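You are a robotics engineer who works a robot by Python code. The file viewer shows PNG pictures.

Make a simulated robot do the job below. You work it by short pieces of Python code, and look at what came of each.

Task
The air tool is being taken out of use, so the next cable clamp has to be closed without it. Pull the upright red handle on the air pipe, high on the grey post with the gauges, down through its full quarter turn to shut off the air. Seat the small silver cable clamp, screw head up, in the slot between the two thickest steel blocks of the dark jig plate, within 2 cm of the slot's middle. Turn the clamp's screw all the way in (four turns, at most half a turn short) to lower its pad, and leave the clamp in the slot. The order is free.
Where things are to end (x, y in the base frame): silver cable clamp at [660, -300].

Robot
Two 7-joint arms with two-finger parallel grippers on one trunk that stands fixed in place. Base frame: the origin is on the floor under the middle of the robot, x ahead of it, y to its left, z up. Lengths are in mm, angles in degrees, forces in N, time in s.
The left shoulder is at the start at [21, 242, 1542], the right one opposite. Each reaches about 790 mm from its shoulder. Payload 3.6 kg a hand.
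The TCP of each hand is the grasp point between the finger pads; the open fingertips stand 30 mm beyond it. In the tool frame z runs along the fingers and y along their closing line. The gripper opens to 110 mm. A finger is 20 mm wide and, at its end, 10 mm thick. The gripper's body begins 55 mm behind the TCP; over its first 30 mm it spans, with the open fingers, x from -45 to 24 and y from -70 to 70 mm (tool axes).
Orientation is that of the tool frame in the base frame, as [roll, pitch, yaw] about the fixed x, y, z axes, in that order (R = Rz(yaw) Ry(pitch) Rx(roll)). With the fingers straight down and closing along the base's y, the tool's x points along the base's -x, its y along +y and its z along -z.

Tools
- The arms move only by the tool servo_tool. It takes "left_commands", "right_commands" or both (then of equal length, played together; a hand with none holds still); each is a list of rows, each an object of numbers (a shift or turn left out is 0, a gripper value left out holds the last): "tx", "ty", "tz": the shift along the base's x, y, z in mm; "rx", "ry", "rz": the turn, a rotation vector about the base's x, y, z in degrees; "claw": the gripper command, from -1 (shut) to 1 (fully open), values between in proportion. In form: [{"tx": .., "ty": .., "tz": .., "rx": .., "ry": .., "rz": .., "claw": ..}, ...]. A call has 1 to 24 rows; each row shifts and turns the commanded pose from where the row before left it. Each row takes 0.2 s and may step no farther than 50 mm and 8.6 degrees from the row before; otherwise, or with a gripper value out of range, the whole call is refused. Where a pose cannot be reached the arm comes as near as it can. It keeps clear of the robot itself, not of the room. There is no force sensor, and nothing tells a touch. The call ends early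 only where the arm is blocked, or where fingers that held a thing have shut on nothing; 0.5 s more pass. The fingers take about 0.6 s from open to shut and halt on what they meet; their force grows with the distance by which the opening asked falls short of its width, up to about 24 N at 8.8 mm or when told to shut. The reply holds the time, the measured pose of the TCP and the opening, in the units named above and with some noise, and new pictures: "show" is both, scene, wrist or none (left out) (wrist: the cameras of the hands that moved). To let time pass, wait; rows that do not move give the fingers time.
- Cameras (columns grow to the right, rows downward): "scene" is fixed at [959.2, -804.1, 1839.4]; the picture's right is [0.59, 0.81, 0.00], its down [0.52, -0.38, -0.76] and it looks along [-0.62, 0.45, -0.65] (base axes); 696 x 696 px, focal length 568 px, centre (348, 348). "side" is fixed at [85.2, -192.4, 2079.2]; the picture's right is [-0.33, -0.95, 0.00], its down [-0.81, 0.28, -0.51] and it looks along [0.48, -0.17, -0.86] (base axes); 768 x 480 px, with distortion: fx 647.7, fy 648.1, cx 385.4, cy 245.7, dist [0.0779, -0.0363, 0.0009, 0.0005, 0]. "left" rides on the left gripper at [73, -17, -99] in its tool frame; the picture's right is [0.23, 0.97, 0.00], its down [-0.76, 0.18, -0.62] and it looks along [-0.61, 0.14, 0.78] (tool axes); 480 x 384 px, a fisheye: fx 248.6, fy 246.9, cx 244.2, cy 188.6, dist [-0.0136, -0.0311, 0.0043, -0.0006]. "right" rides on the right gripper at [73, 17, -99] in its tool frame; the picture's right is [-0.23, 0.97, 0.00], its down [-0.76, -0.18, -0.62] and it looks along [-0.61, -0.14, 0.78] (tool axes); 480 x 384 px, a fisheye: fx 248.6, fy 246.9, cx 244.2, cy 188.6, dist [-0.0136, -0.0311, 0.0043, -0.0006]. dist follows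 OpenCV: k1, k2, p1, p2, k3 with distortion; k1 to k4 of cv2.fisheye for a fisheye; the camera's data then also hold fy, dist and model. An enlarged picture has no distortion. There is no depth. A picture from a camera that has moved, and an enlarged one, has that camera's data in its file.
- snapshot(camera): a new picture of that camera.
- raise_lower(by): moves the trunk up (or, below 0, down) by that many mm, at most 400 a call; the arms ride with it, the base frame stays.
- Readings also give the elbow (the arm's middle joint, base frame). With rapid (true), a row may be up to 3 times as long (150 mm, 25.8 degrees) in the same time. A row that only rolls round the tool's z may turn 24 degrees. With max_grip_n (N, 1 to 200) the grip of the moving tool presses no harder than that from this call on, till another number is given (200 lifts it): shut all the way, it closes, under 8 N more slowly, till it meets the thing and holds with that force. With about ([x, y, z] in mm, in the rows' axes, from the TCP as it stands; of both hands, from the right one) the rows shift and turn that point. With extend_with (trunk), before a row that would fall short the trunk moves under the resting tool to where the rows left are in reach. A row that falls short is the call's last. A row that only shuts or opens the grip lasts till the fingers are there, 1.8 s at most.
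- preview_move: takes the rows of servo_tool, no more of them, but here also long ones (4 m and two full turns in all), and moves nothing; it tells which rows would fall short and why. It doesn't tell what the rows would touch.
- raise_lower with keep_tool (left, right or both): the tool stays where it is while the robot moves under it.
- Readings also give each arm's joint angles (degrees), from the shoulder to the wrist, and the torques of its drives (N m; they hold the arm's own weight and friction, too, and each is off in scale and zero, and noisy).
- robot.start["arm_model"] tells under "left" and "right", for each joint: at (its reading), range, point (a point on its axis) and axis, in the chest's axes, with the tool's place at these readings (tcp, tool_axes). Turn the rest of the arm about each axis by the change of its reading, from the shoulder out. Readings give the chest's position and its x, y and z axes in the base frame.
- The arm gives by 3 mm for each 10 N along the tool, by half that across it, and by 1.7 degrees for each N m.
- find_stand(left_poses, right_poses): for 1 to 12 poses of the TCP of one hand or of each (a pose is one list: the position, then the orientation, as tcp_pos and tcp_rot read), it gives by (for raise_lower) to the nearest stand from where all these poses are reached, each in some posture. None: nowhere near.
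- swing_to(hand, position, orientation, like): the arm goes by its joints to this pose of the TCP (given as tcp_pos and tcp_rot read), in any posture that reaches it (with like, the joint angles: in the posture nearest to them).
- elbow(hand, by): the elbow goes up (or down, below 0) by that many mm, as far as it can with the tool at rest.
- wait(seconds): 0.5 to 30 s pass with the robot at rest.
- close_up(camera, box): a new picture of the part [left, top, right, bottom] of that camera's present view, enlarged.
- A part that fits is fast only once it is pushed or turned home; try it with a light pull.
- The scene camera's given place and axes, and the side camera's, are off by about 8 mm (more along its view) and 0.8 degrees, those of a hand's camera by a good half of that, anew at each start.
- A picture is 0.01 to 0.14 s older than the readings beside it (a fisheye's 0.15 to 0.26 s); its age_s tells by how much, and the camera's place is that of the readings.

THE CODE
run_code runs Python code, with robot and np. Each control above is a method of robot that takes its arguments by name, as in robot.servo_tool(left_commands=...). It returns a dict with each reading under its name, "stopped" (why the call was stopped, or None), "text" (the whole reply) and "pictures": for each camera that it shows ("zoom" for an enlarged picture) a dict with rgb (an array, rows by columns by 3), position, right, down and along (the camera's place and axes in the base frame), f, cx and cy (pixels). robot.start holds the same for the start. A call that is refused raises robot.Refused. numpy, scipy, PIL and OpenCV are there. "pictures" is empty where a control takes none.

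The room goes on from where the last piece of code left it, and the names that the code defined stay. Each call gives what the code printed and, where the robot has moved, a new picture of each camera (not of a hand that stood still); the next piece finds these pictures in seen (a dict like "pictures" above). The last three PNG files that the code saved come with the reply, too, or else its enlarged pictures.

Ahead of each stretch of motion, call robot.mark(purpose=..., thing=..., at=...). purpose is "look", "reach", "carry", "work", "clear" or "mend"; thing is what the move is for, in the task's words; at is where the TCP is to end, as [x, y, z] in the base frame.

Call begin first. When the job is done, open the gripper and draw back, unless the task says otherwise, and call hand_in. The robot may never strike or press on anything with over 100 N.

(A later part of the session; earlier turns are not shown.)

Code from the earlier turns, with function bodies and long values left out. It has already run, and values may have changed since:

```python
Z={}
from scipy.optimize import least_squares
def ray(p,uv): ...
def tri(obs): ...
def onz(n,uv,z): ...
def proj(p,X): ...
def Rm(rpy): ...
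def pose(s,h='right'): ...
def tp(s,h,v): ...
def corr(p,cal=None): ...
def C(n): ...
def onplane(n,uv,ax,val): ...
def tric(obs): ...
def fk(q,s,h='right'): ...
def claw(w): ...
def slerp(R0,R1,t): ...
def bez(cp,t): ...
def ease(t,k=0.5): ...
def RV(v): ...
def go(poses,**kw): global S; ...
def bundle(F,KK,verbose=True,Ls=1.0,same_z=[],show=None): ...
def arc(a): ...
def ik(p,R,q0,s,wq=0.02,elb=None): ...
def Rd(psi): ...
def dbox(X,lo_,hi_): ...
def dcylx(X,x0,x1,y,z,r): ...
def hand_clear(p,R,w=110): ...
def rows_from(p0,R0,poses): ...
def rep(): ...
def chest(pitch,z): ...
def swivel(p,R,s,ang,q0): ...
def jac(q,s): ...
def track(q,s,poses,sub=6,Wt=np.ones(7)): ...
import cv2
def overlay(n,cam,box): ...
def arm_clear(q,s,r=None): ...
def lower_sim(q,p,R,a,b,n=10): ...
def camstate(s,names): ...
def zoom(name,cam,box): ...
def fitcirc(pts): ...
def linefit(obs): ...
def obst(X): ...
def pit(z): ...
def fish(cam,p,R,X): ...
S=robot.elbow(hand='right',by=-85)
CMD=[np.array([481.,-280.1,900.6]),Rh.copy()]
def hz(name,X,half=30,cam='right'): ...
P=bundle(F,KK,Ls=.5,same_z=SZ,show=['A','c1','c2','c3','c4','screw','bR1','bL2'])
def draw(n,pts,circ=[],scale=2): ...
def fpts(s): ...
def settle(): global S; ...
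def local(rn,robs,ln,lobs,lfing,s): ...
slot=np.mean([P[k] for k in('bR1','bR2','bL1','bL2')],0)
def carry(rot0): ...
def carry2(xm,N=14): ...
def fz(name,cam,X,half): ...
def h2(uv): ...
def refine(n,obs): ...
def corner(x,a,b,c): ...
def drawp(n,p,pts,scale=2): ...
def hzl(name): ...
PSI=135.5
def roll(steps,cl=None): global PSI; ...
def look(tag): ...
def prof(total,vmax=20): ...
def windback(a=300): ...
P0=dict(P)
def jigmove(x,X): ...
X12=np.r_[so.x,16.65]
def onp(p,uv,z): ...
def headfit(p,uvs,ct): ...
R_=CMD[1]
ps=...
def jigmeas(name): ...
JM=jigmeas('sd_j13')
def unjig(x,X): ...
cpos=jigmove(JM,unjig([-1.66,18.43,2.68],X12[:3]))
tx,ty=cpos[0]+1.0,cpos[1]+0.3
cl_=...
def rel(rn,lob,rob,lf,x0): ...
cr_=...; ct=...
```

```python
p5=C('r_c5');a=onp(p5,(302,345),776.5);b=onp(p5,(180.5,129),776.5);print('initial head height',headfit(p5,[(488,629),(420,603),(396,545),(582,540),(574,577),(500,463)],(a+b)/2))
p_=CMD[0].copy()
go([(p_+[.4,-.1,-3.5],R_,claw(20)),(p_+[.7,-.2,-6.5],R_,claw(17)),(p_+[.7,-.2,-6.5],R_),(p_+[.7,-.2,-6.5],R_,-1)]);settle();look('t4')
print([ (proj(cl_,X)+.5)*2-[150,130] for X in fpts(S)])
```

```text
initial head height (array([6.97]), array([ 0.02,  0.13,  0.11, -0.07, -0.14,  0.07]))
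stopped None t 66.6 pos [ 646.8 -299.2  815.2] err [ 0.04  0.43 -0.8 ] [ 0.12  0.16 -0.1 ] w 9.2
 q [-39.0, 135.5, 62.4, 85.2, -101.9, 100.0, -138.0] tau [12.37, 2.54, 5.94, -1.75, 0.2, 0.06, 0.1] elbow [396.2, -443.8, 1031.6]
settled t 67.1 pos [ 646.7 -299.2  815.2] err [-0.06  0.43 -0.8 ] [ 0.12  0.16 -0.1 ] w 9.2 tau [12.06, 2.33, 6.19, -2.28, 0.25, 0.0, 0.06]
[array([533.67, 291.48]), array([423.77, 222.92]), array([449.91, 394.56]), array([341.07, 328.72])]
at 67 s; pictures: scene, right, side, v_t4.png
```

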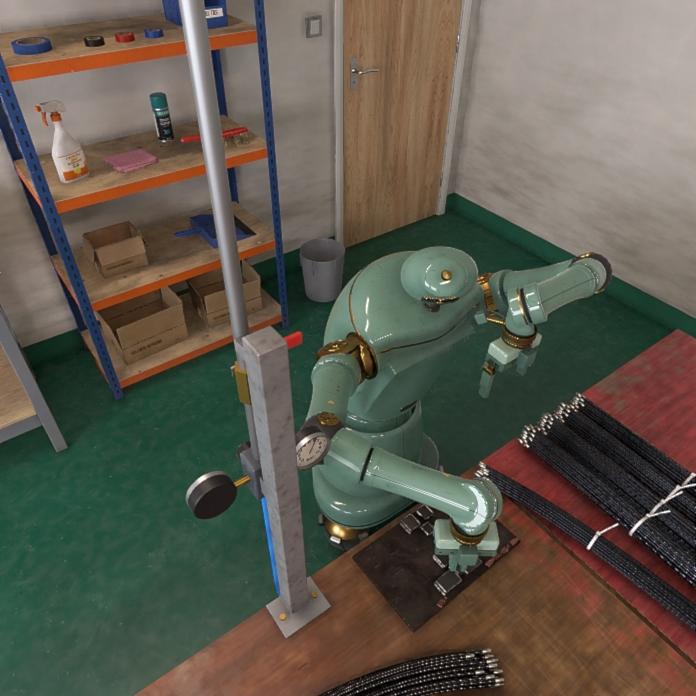

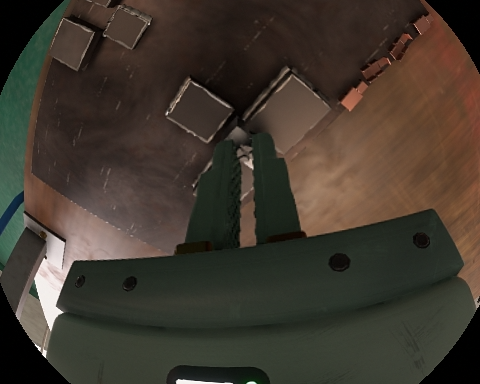

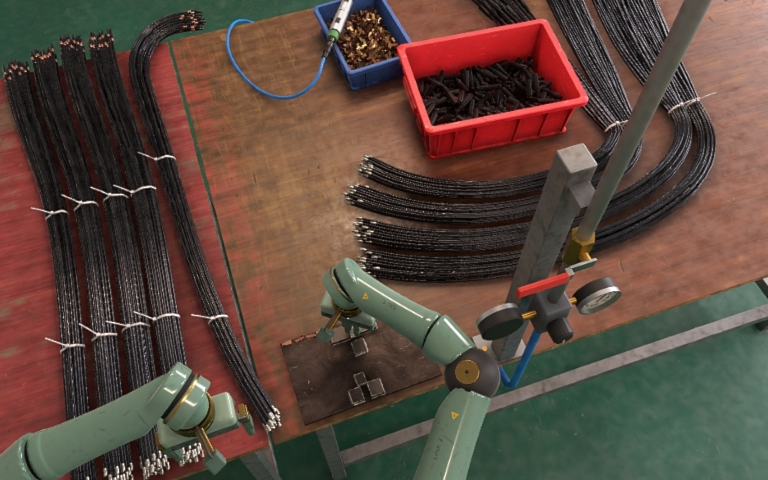

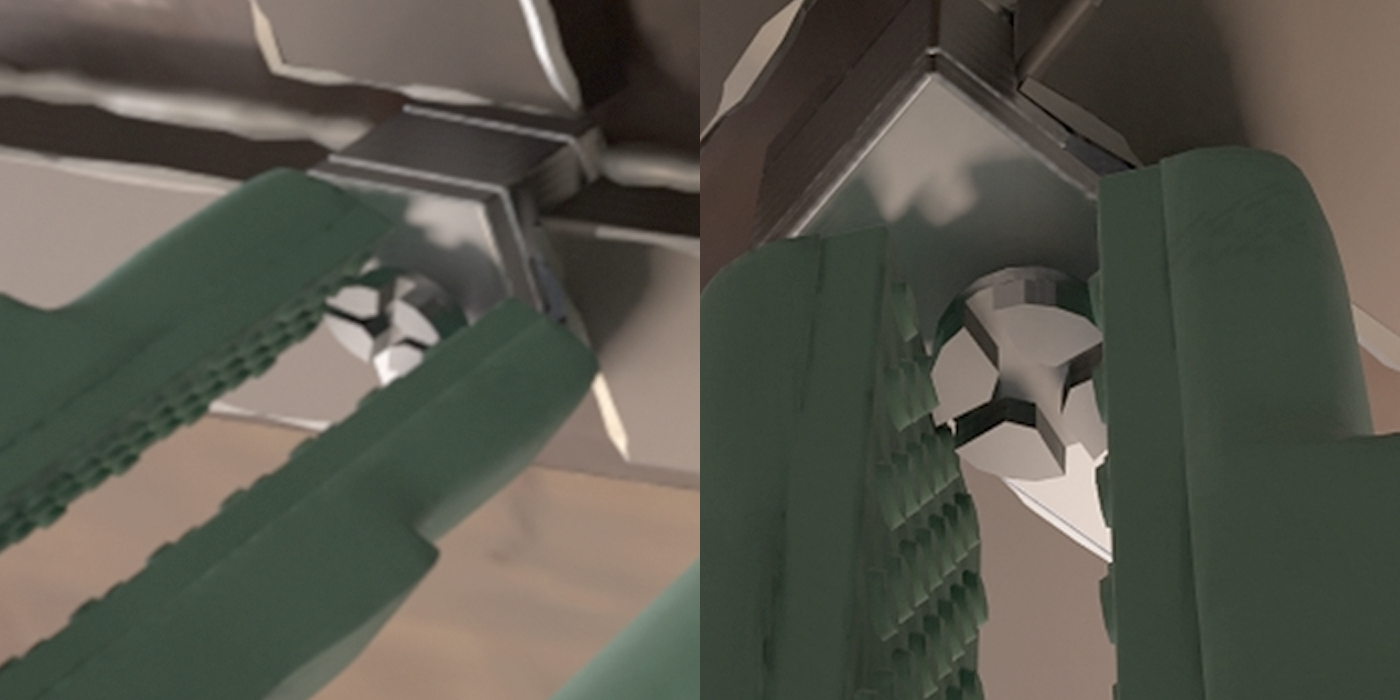

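```python
p_=CMD[0].copy()
robot.mark(purpose='mend',thing='silver cable clamp',at=(p_+[8.3,.1,0]).tolist())
go([(p_+[1.2,0,.8],R_),(p_+[4,0,1],R_),(p_+[7,.1,.7],R_),(p_+[8.3,.1,0],R_)])
robot.mark(purpose='work',thing="clamp's screw",at=CMD[0].tolist())
go(roll(prof(-300,17)));settle();print(arm_clear(S['right_joint angles'],S),PSI);look('t5')
```

```text
stopped None t 68.2 pos [ 653.8 -298.4  816.6] err [-1.26  1.13  0.6 ] [ 0.02  0.36 -0.1 ] w 9.2
 q [-39.5, 137.0, 62.2, 82.4, -101.3, 100.0, -139.4] tau [13.4, 2.1, 6.37, -2.77, 0.03, -0.11, 0.11] elbow [401.2, -437.0, 1033.3]
stopped None t 72.6 pos [ 654.6 -299.1  815.1] err [-0.46  0.43 -0.9 ] [ 0.09  0.04 -0.2 ] w 9.2
 q [-53.1, 133.8, 84.4, 82.9, -120.4, 114.6, 156.3] tau [13.46, 1.39, 6.8, -1.03, 0.01, 0.14, 0.11] elbow [405.3, -448.9, 984.5]
settled t 73.1 pos [ 654.6 -299.   815.1] err [-0.46  0.53 -0.9 ] [ 0.04 -0.09  0.  ] w 9.2 tau [13.48, 1.15, 6.91, -1.31, 0.07, -0.01, 0.09]
{'post': 95, 'pipe': 90, 'handle': 256, 'gauge': 44, 'reg': 93} -157.5
at 73 s; pictures: scene, right, side, v_t5.png
```

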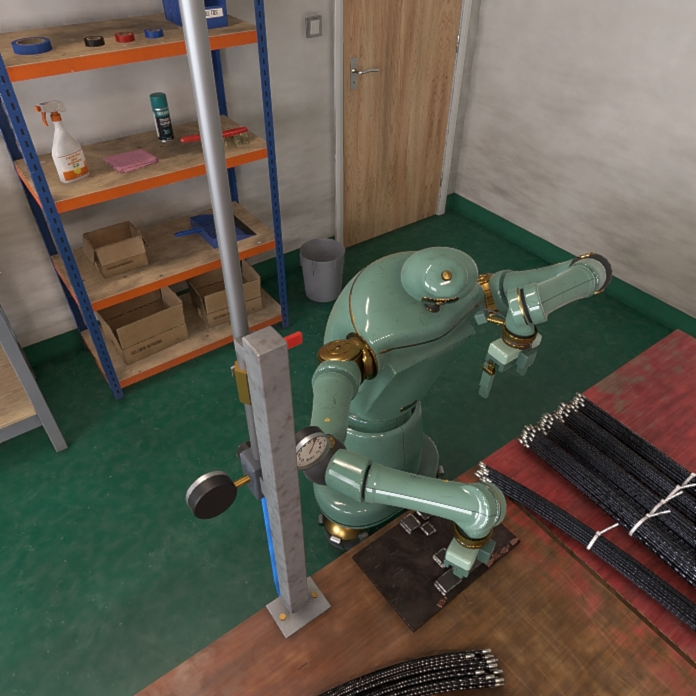

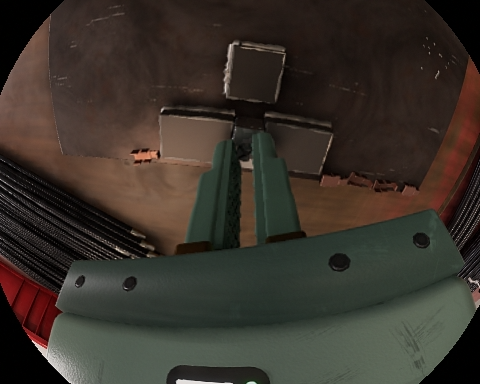

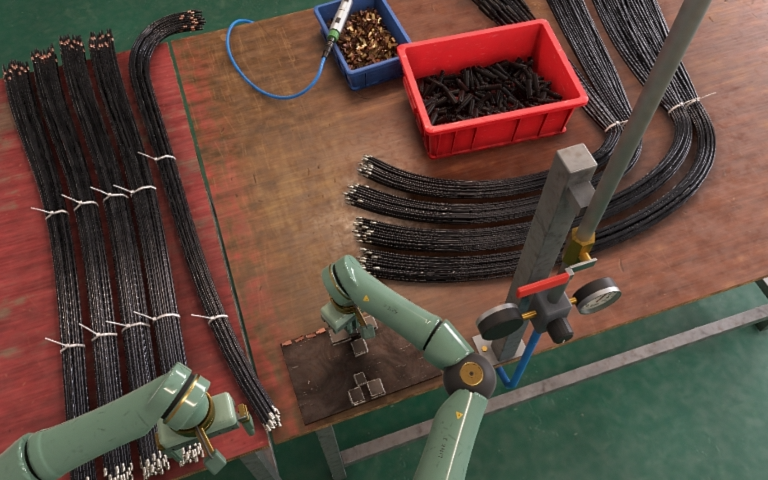

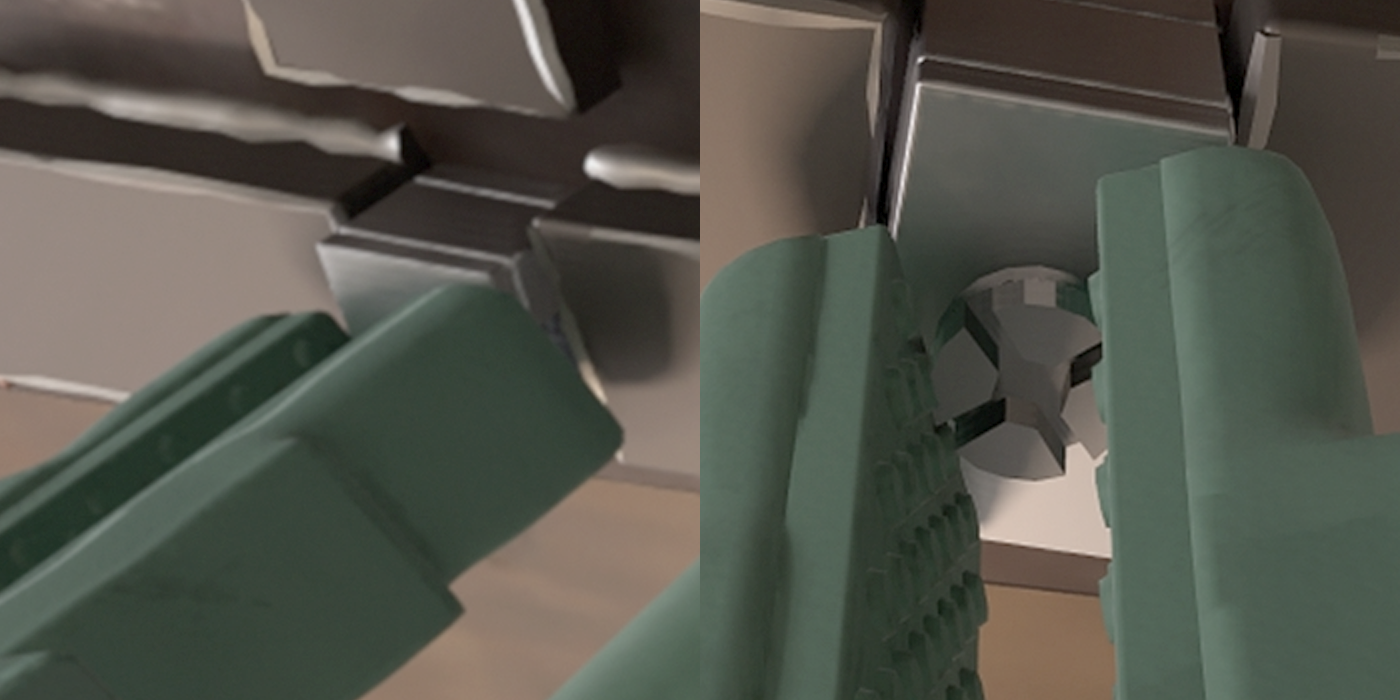

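```python
def windback(a=300,d=(0,0,0),up=8):
    global PSI
    p=CMD[0].copy();d=np.array(d,float);robot.mark(purpose='reach',thing="clamp's screw",at=(p+d).tolist())
    ps=[(p,CMD[1],claw(22)),(p+[0,0,up/2],Rd(PSI+2)),(p+[d[0],d[1],up],Rd(PSI+10))];PSI+=10
    n=int(np.ceil((a-20-32)/23.5))
    for s in [16]+[(a-52)/n]*n+[16]: PSI+=s;ps.append((p+[d[0],d[1],up],Rd(PSI)))
    ps+=[(p+d+[0,0,up*.65],Rd(PSI+8)),(p+d+[0,0,up*.25],Rd(PSI+10)),(p+d,Rd(PSI+10))];PSI+=10
    go(ps);settle();print(arm_clear(S['right_joint angles'],S),PSI)
def look2(tag):
    hzl('l_'+tag);hz('r_'+tag,tp(S,'right',(0,0,33)),48);drawp('l_'+tag,cl_,[]);drawp('r_'+tag,cl_,[])
    import os;os.remove('l_'+tag+'.png');os.remove('r_'+tag+'.png')
windback(300,(-.5,.3,0));look2('t6')
```

```text
stopped None t 77.2 pos [ 655.4 -299.2  815.8] err [ 0.84  0.03 -0.2 ] [-0.08  0.06  0.2 ] w 22.3
 q [-38.6, 137.1, 60.8, 82.8, -100.3, 98.9, -139.3] tau [12.72, 2.61, 6.13, -2.63, 0.12, -0.05, 0.06] elbow [400.5, -435.6, 1035.2]
settled t 77.7 pos [ 655.3 -299.1  815.8] err [ 0.74  0.13 -0.2 ] [-0.08  0.06  0.2 ] w 22.3 tau [13.07, 2.13, 6.23, -2.52, 0.06, 0.0, 0.09]
{'post': 107, 'pipe': 91, 'handle': 207, 'gauge': 13, 'reg': 82} 142.5
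at 78 s; pictures: scene, right, side, l_t6_o.png, r_t6_o.png
```

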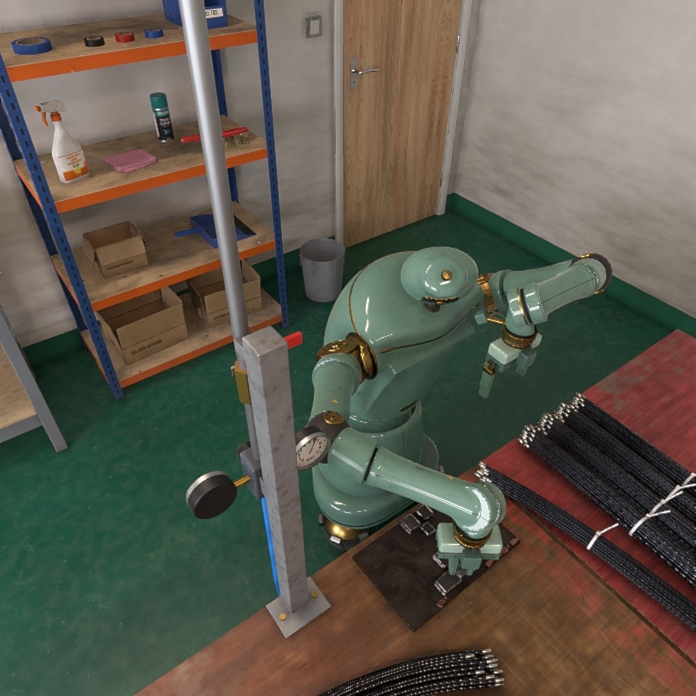

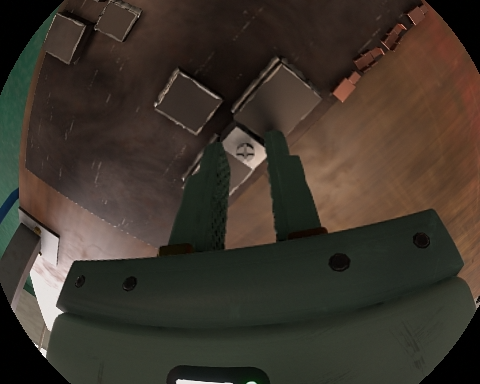

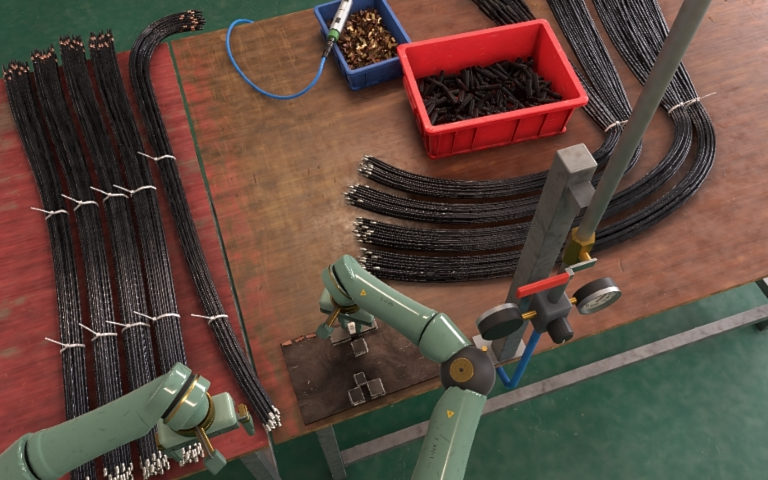

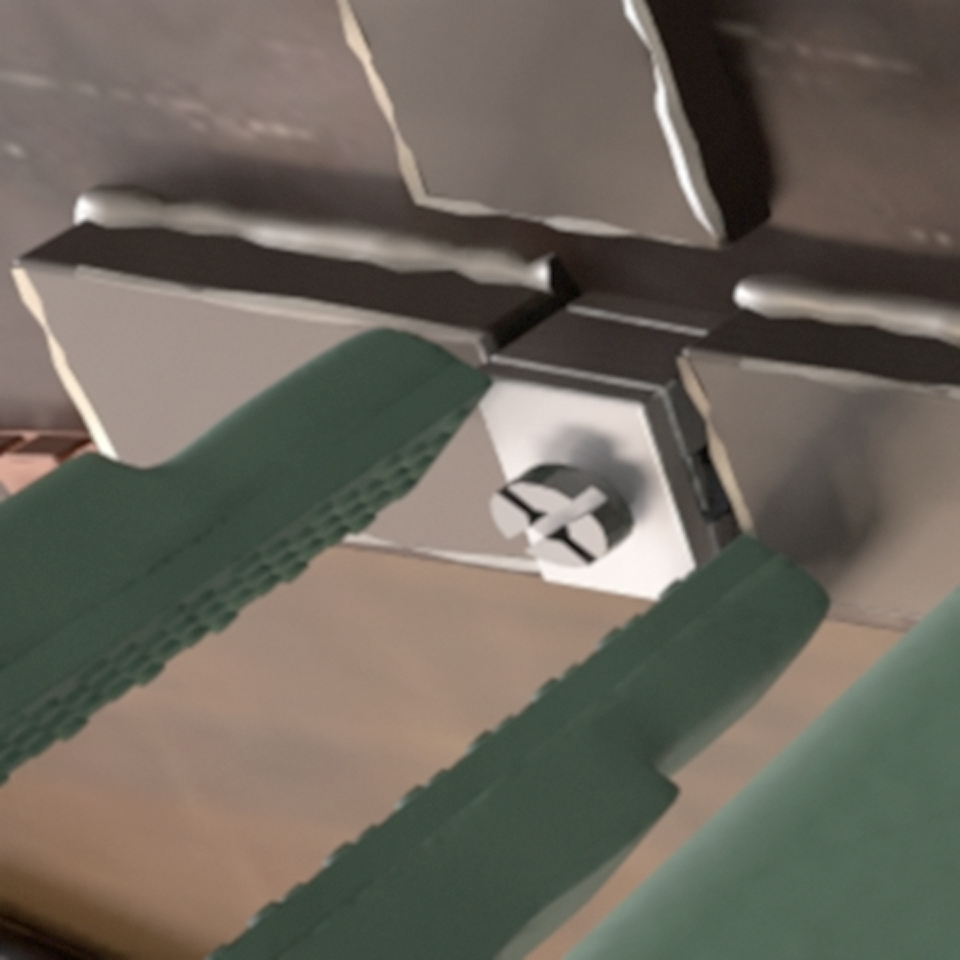

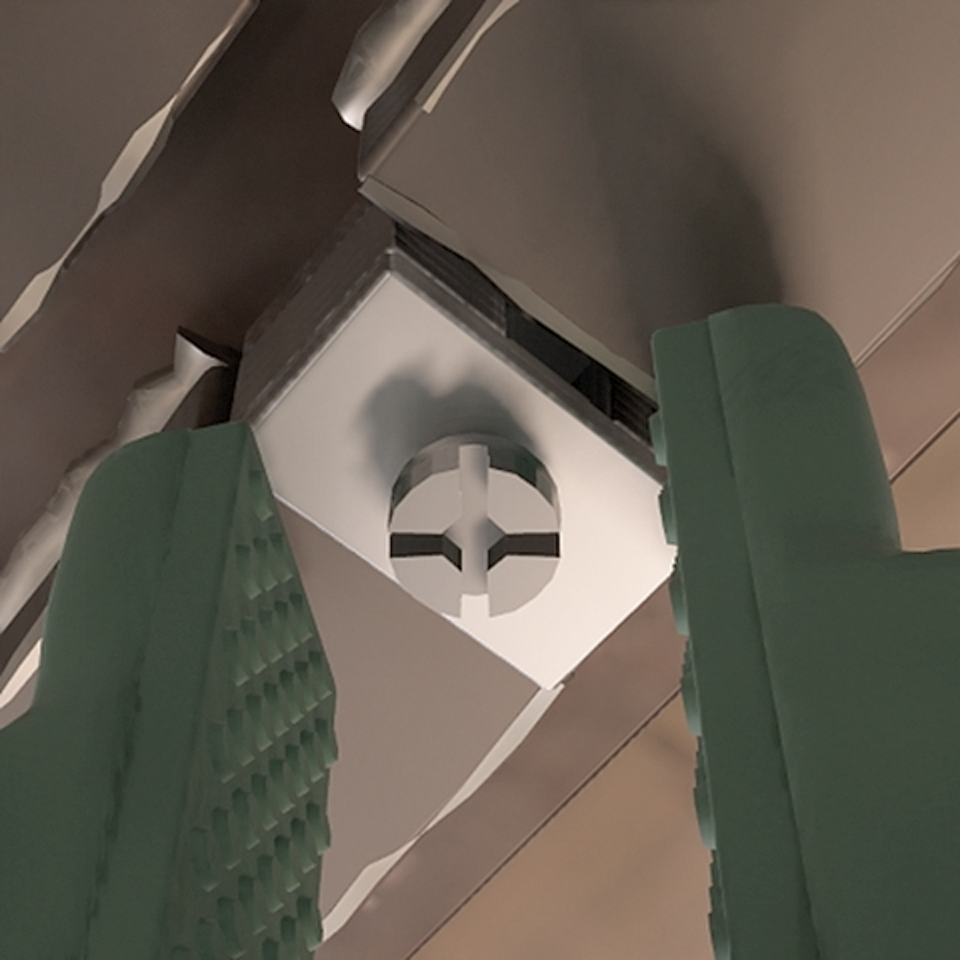

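```python
ct,tipc,cr_=rel('r_t6',[((-1,1,1),(644,404)),((1,-1,1),(546,581))],[((-1,1,1),(390,267)),((1,-1,1),(549,691))],[(1,(494,380)),(0,(744,533))],[653,-299])
def hh(n,c1,c2,rim,cross=None):
    p=C(n);a=onp(p,h2(c1),784.5);b=onp(p,h2(c2),784.5);h=headfit(p,rim,(a+b)/2);print('head height',h)
    yaw=np.degrees(np.arctan2(*(b-a)[1::-1]))+np.degrees(np.arctan2(15.3,25.3))
    if cross:
        u,v=[onp(p,h2(c),784.5+h[0][0]) for c in cross];print('body yaw',yaw,'screw cw mod 90',(yaw-np.degrees(np.arctan2(*(v-u)[1::-1])))%90)
hh('r_t6',(390,267),(549,691),[(460,617),(490,617),(389,533),(560,532),(458,468),(490,468)],[(389,533),(560,532)])
off=tipc-ct
if np.abs(off[:2]).max()<1.5 and 1.2<off[2]<3.4:
    robot.mark(purpose='work',thing="clamp's screw",at=CMD[0].tolist())
    go([(CMD[0].copy(),CMD[1],-1)]+roll(prof(-300,17)));settle();print(PSI);look('t7')
```

```text
clamp [ 653.79 -300.83   -1.06] delta [-0.28 -2.13  0.43] tip - body top centre [ 1.2  -0.45  1.38] res 2.179102675035381
head height (array([5.98]), array([-0.01,  0.01, -0.08, -0.01, -0.  ,  0.  ]))
body yaw -1.2254692758571437 screw cw mod 90 48.97313478009833
stopped None t 82.5 pos [ 654.8 -298.7  815.9] err [ 0.24  0.53 -0.1 ] [ 0.04 -0.09  0.3 ] w 9.3
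 q [-53.3, 133.8, 84.6, 82.9, -120.5, 114.6, 155.8] tau [13.43, 0.75, 6.83, -1.77, -0.16, -0.06, 0.12] elbow [402.3, -445.1, 984.2]
settled t 83.0 pos [ 654.4 -298.8  815.7] err [-0.16  0.43 -0.3 ] [ 0.13 -0.05  0.4 ] w 9.3 tau [13.8, 0.12, 6.91, -1.35, -0.08, -0.01, 0.11]
-157.5
at 83 s; pictures: scene, right, side, v_t7.png
```

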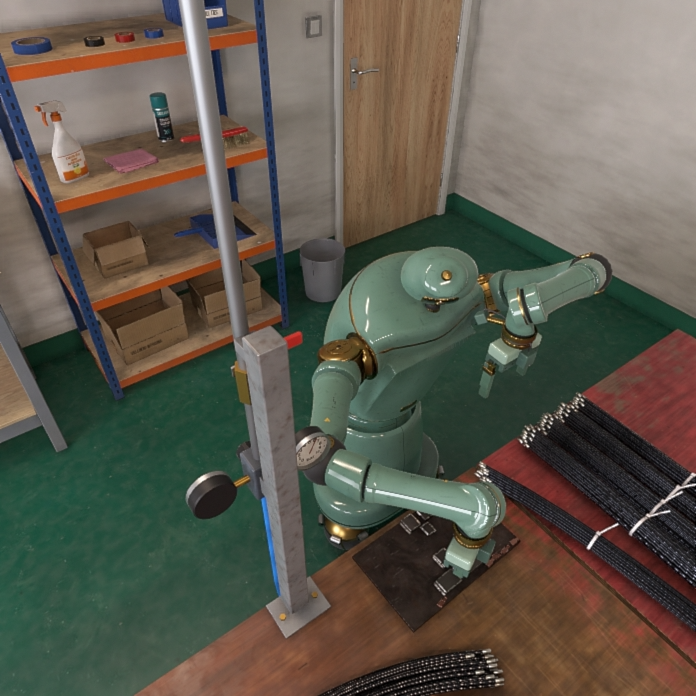

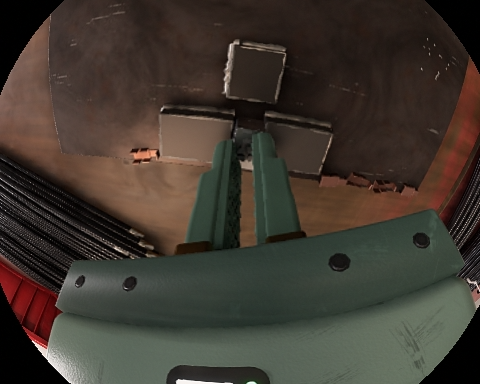

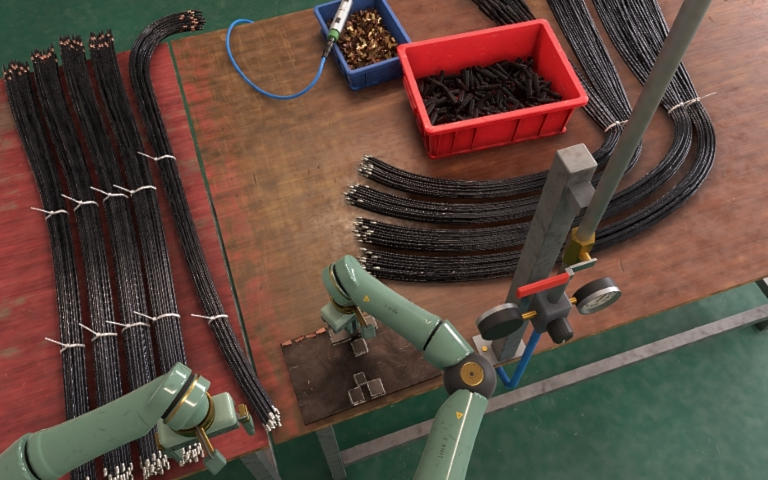

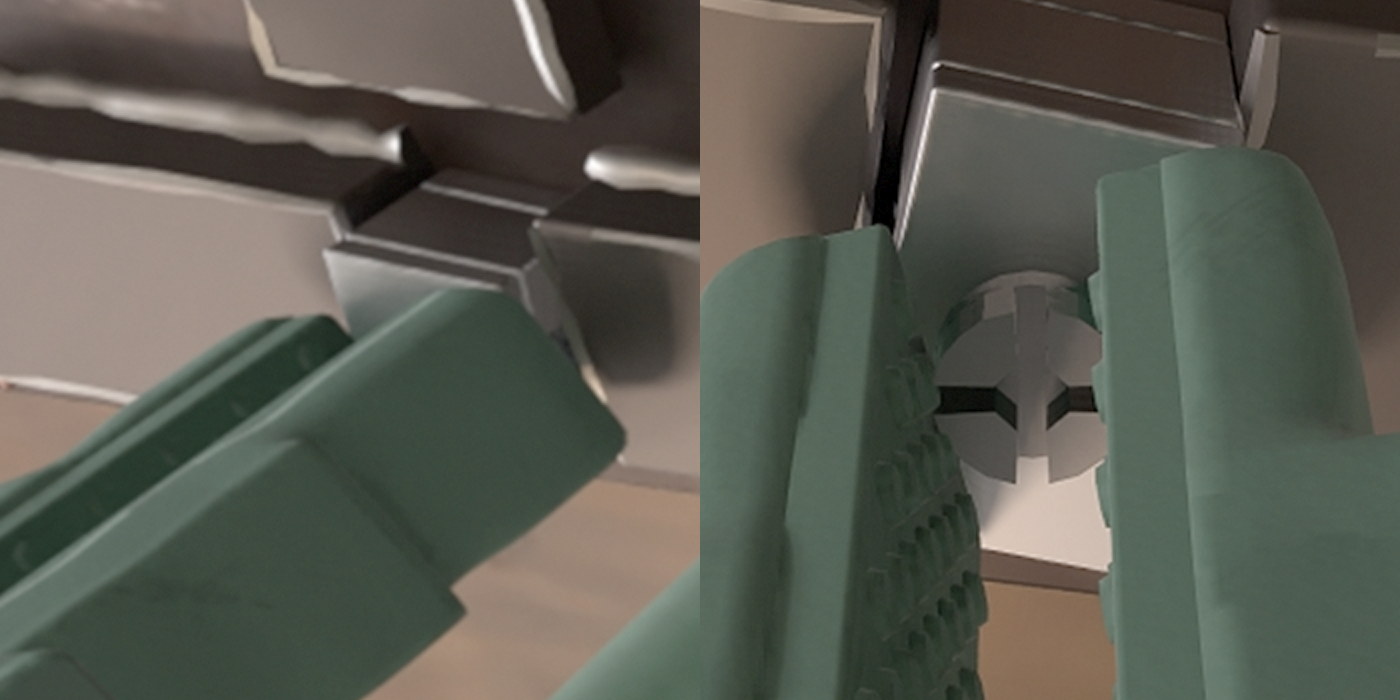

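```python
windback(300,(-.6,.3,0.3));look2('t8')
```

```text
stopped None t 87.5 pos [ 652.3 -298.8  815.3] err [-1.66  0.13 -1.  ] [-0.22  0.04  0.3 ] w 22.2
 q [-39.5, 137.0, 61.9, 83.0, -101.2, 99.3, -139.1] tau [12.09, 2.59, 6.6, -2.63, 0.11, 0.02, 0.13] elbow [397.7, -436.0, 1033.4]
settled t 88.0 pos [ 652.4 -298.7  815.3] err [-1.56  0.23 -1.  ] [-0.22  0.04  0.2 ] w 22.2 tau [13.14, 2.27, 6.59, -2.52, 0.04, 0.04, 0.09]
{'post': 106, 'pipe': 90, 'handle': 209, 'gauge': 13, 'reg': 82} 142.5
at 88 s; pictures: scene, right, side, l_t8_o.png, r_t8_o.png
```

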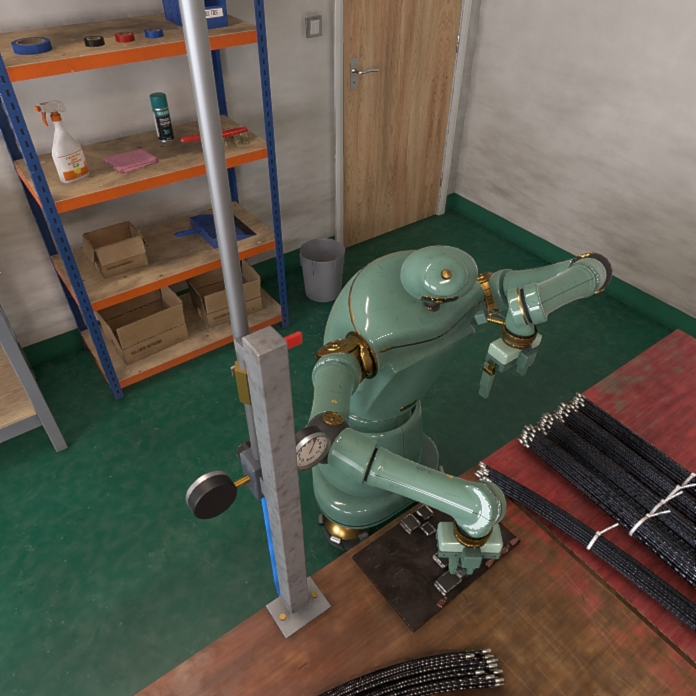

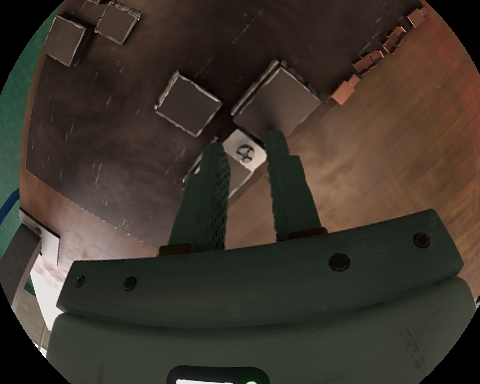

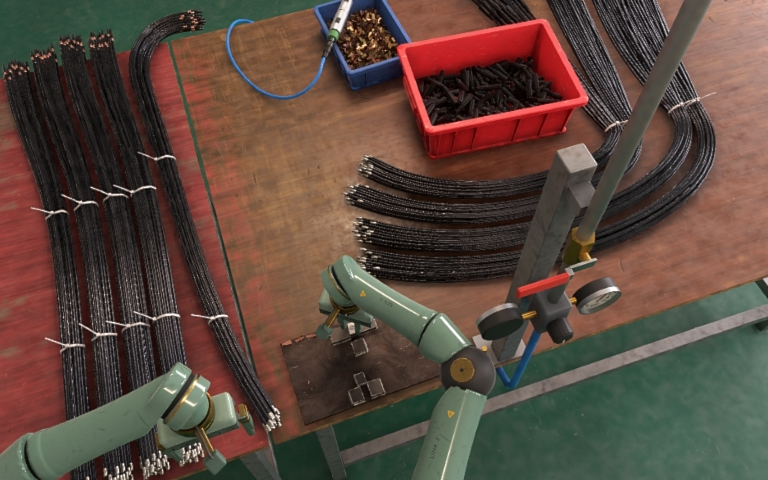

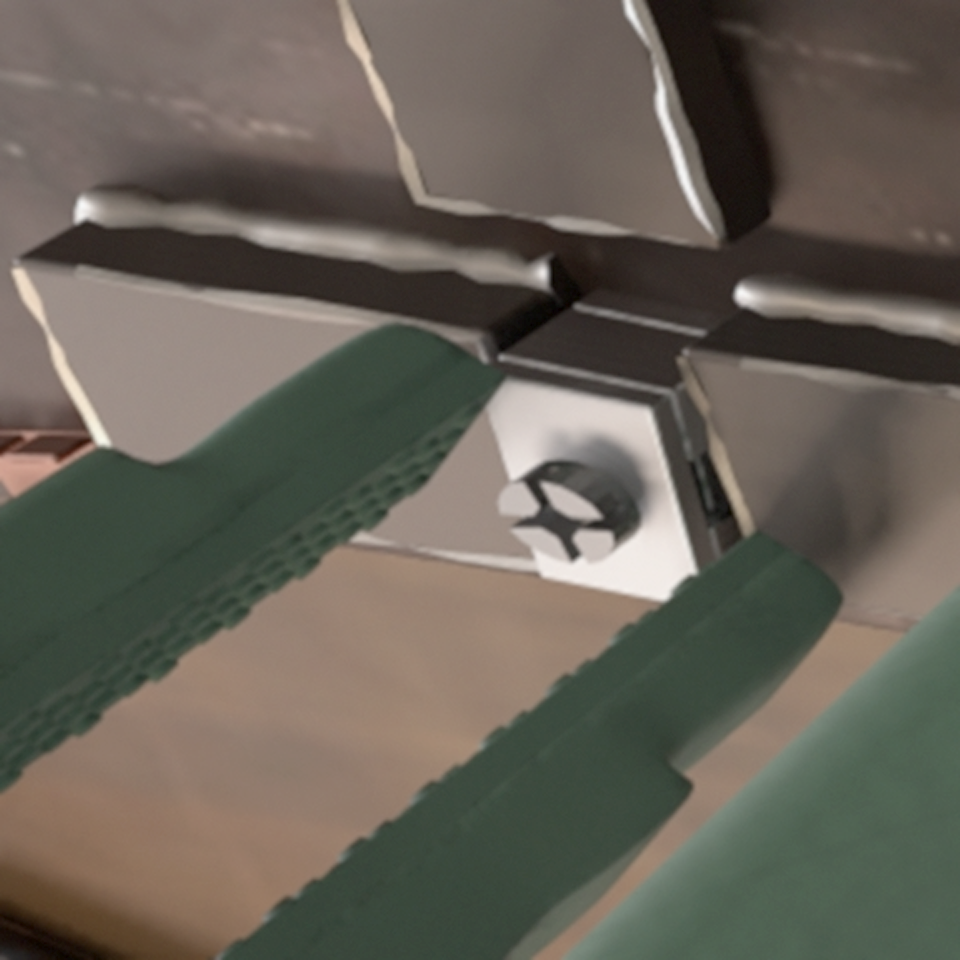

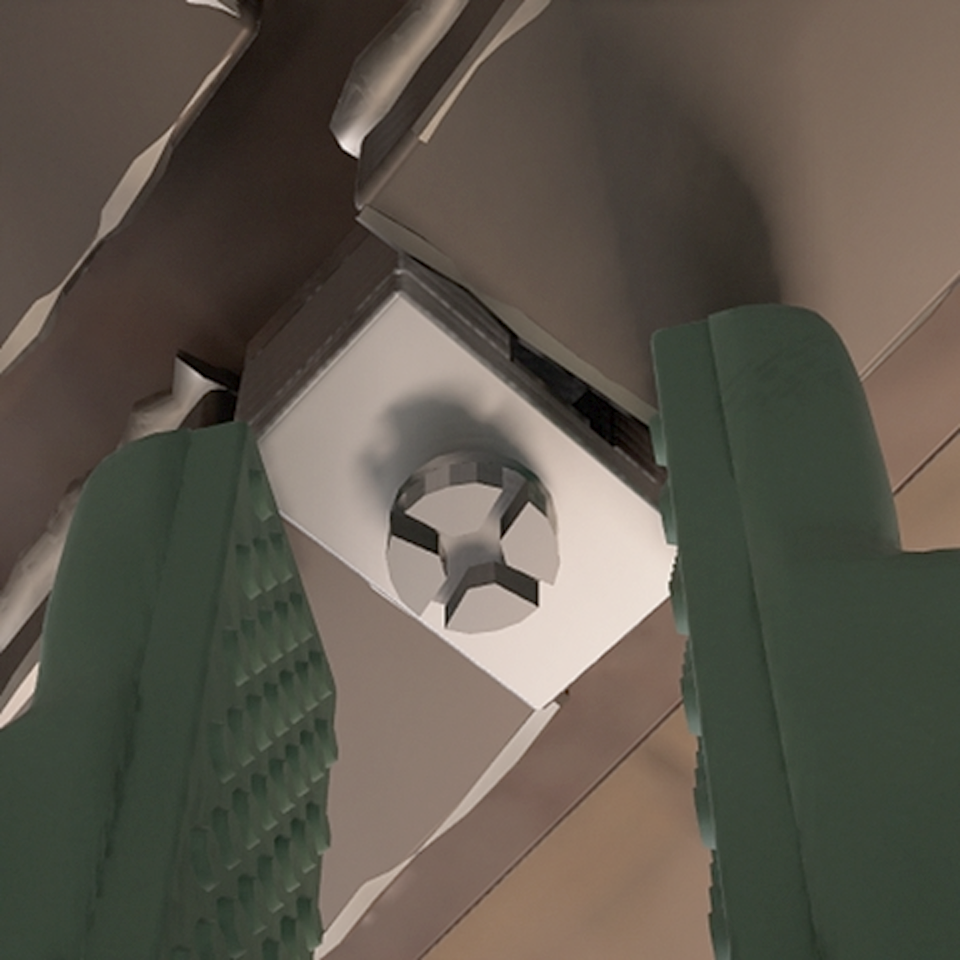

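```python
ct,tipc,cr_=rel('r_t8',[((-1,1,1),(651,406)),((1,-1,1),(542,576))],[((-1,1,1),(398,288)),((1,-1,1),(537,710))],[(1,(506,375)),(0,(757,529))],[653,-299])
hh('r_t8',(398,288),(537,710),[(444,627),(420,616),(553,584),(538,607),(503,488),(388,535),(402,511)],[(402,511),(553,584)])
off=tipc-ct
if np.abs(off[:2]).max()<1.5 and 0.7<off[2]<2.6:
    robot.mark(purpose='work',thing="clamp's screw",at=CMD[0].tolist())
    go([(CMD[0].copy(),CMD[1],-1)]+roll(prof(-300,17)));settle();print(PSI);look('t9')
```

```text
clamp [ 653.72 -300.44   -3.27] delta [ 1.68 -1.38  0.83] tip - body top centre [0.34 0.25 1.28] res 1.8270443098741111
head height (array([5.28]), array([-0.05, -0.05,  0.03,  0.09, -0.06,  0.04,  0.04]))
body yaw -3.460056873968732 screw cw mod 90 76.30803500086725
stopped None t 92.8 pos [ 654.6 -299.1  815.4] err [ 0.64 -0.17 -0.9 ] [ 0.08 -0.18  0.2 ] w 8.9
 q [-52.9, 133.6, 84.3, 83.1, -120.2, 114.4, 156.1] tau [12.86, 0.48, 7.13, -0.85, 0.15, -0.05, 0.06] elbow [402.2, -445.1, 984.1]
settled t 93.3 pos [ 654.6 -299.1  815.4] err [ 0.64 -0.17 -0.9 ] [ 0.13 -0.05  0.3 ] w 8.9 tau [13.48, 0.9, 7.07, -0.86, 0.06, 0.01, 0.06]
-157.5
at 93 s; pictures: scene, right, side, v_t9.png
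```

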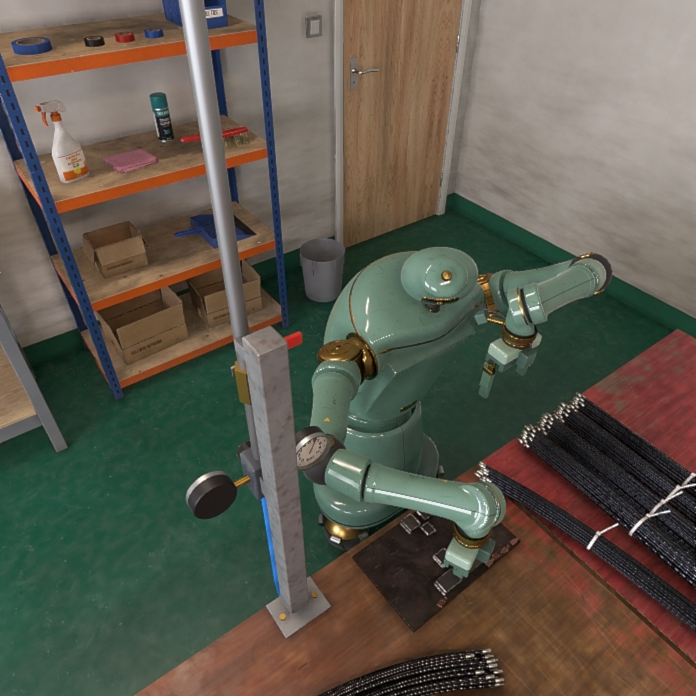

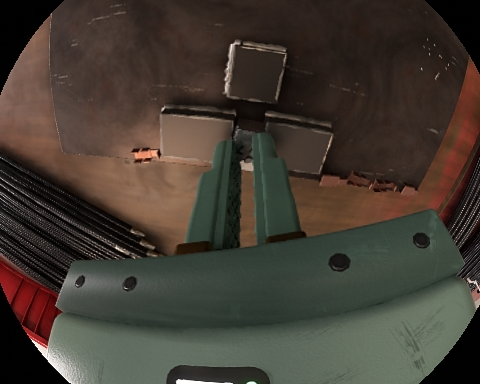

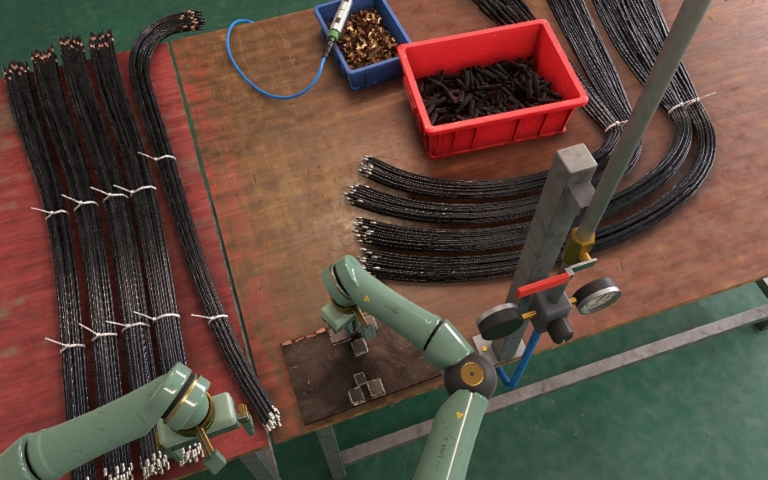

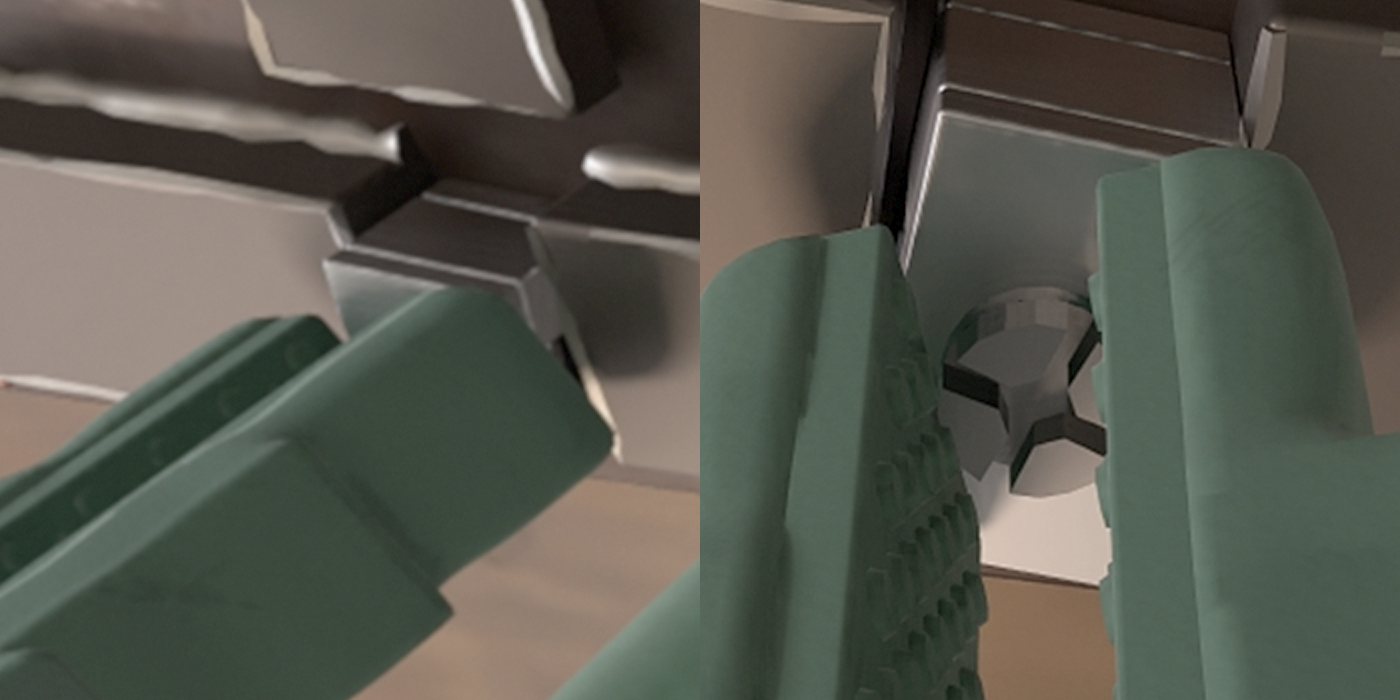

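```python
windback(280,(.3,0,0.3));look2('t10')
```

```text
stopped None t 97.6 pos [ 654.2 -299.4  815.7] err [-0.06 -0.47 -0.9 ] [-0.11  0.17  0.4 ] w 22.2
 q [-39.7, 136.8, 62.4, 82.8, -101.7, 99.9, -119.7] tau [13.61, 1.39, 6.33, -2.29, 0.03, -0.02, 0.03] elbow [399.0, -435.9, 1033.1]
settled t 98.1 pos [ 652.7 -299.8  816.6] err [-1.56 -0.87  0.  ] [-0.11  0.17  0.4 ] w 22.2 tau [13.63, 2.36, 6.06, -2.25, 0.0, 0.0, 0.03]
{'post': 106, 'pipe': 90, 'handle': 208, 'gauge': 12, 'reg': 81} 122.49999999999999
at 98 s; pictures: scene, right, side, l_t10_o.png, r_t10_o.png
```

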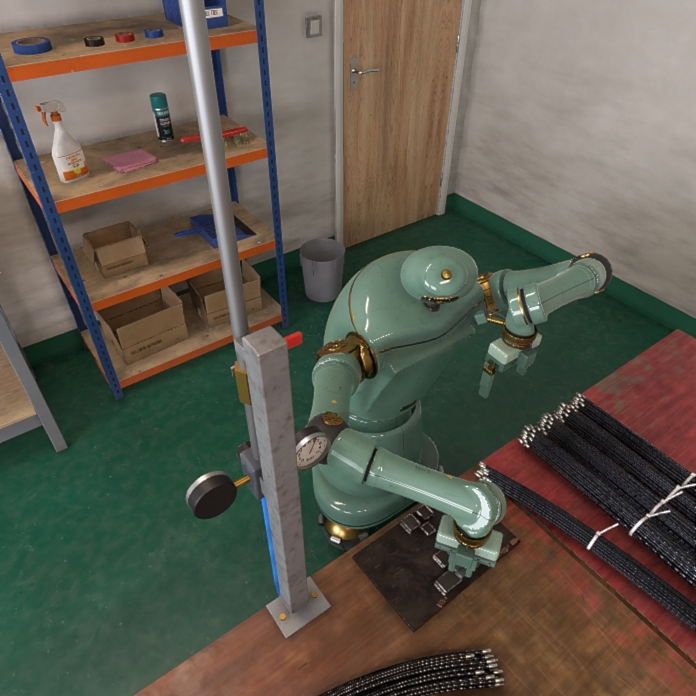

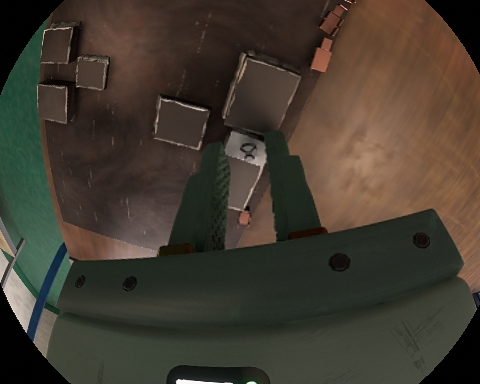

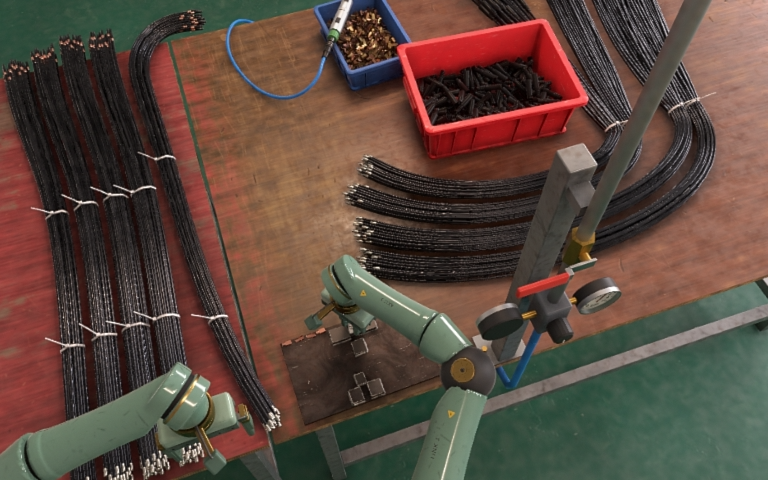

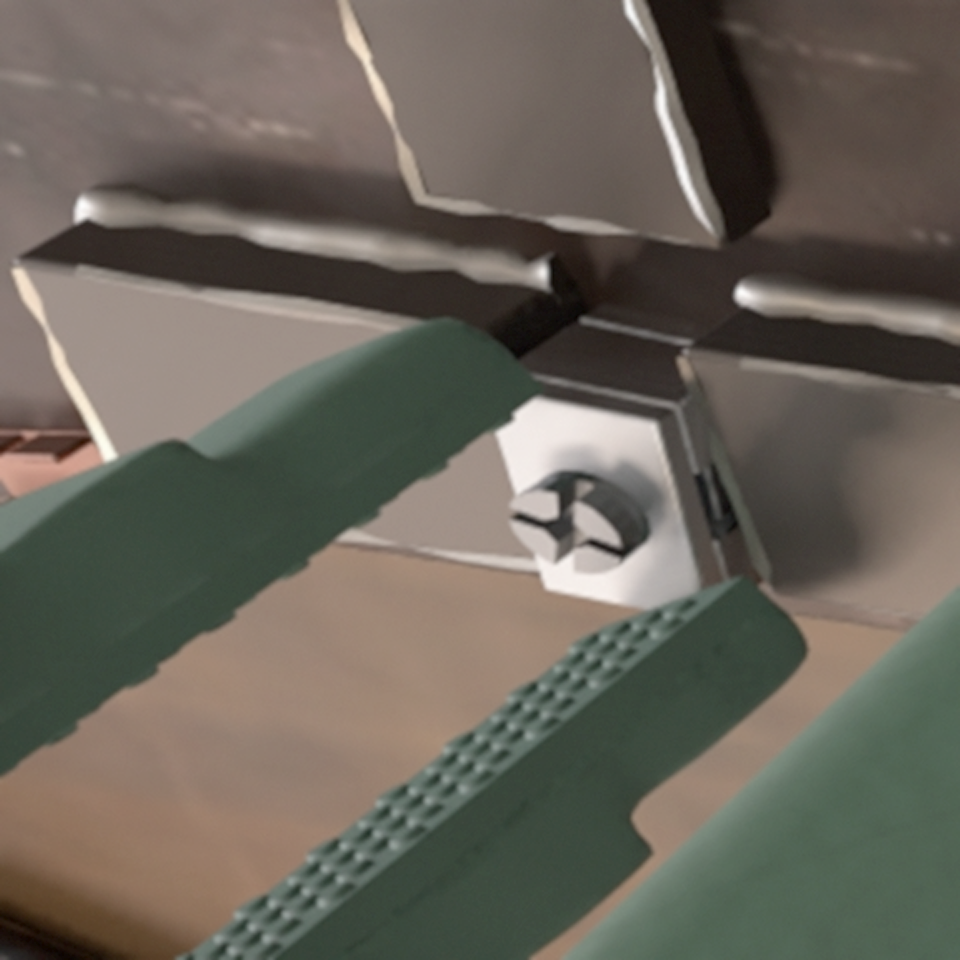

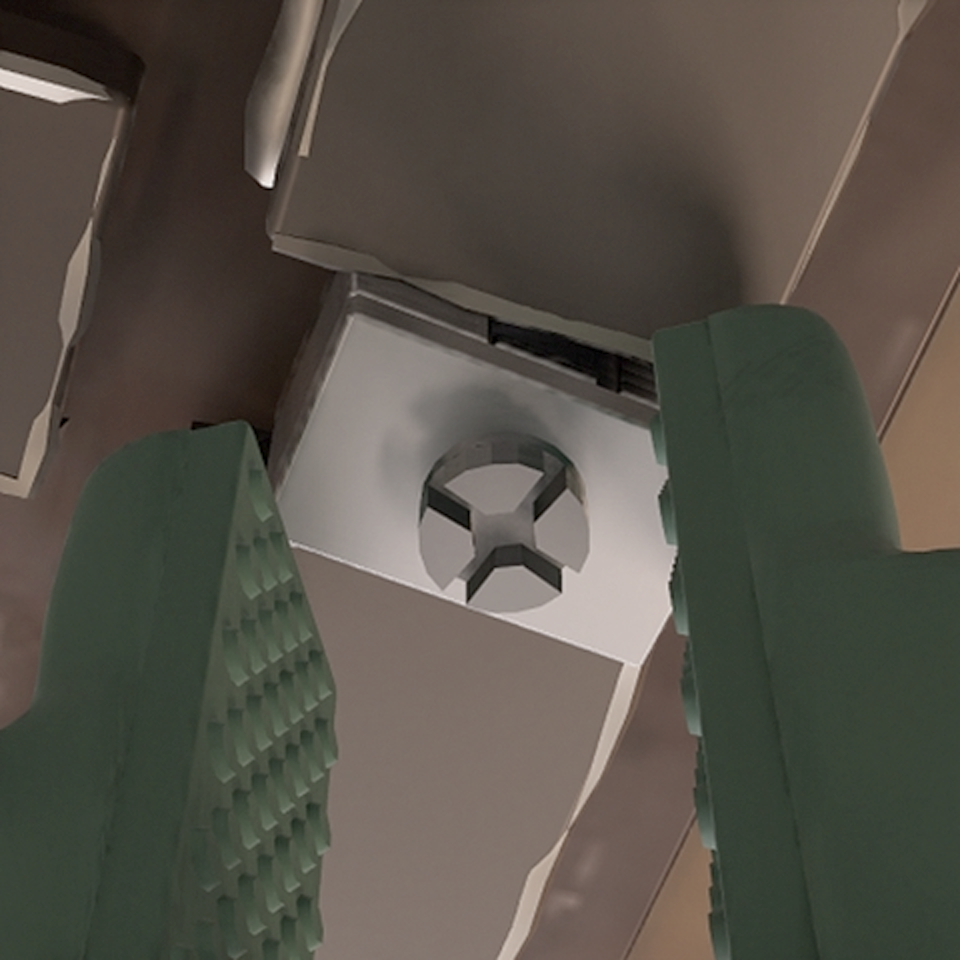

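```python
ct,tipc,cr_=rel('r_t10',[((-1,1,1),(659,421)),((1,-1,1),(546,590))],[((-1,1,1),(352,313)),((1,-1,1),(639,667))],[(1,(541,387)),(0,(741,576))],[653,-299])
hh('r_t10',(352,313),(639,667),[(467,604),(445,592),(579,573),(562,595),(543,472),(426,503),(441,482)],[(426,503),(562,595)])
off=tipc-ct
if np.abs(off[:2]).max()<1.6 and 0.7<off[2]<2.5:
    robot.mark(purpose='work',thing="clamp's screw",at=CMD[0].tolist())
    st=[-6,-12]+[-17]*12+[-14,-11,-8,-6,-5];print(sum(st))
    go([(CMD[0].copy(),CMD[1],-1)]+roll(st));settle();print(PSI);look('t11')
```

```text
clamp [ 655.35 -300.61   -3.5 ] delta [ 1.31 -0.88  1.34] tip - body top centre [-1.43 -0.13  3.09] res 1.9123929445565864
head height (array([4.62]), array([-0.05,  0.01,  0.03,  0.19, -0.07,  0.09,  0.21]))
body yaw -3.5971143148625018 screw cw mod 90 14.785444771914417
at 98 s; pictures: none, as the robot has not moved
```

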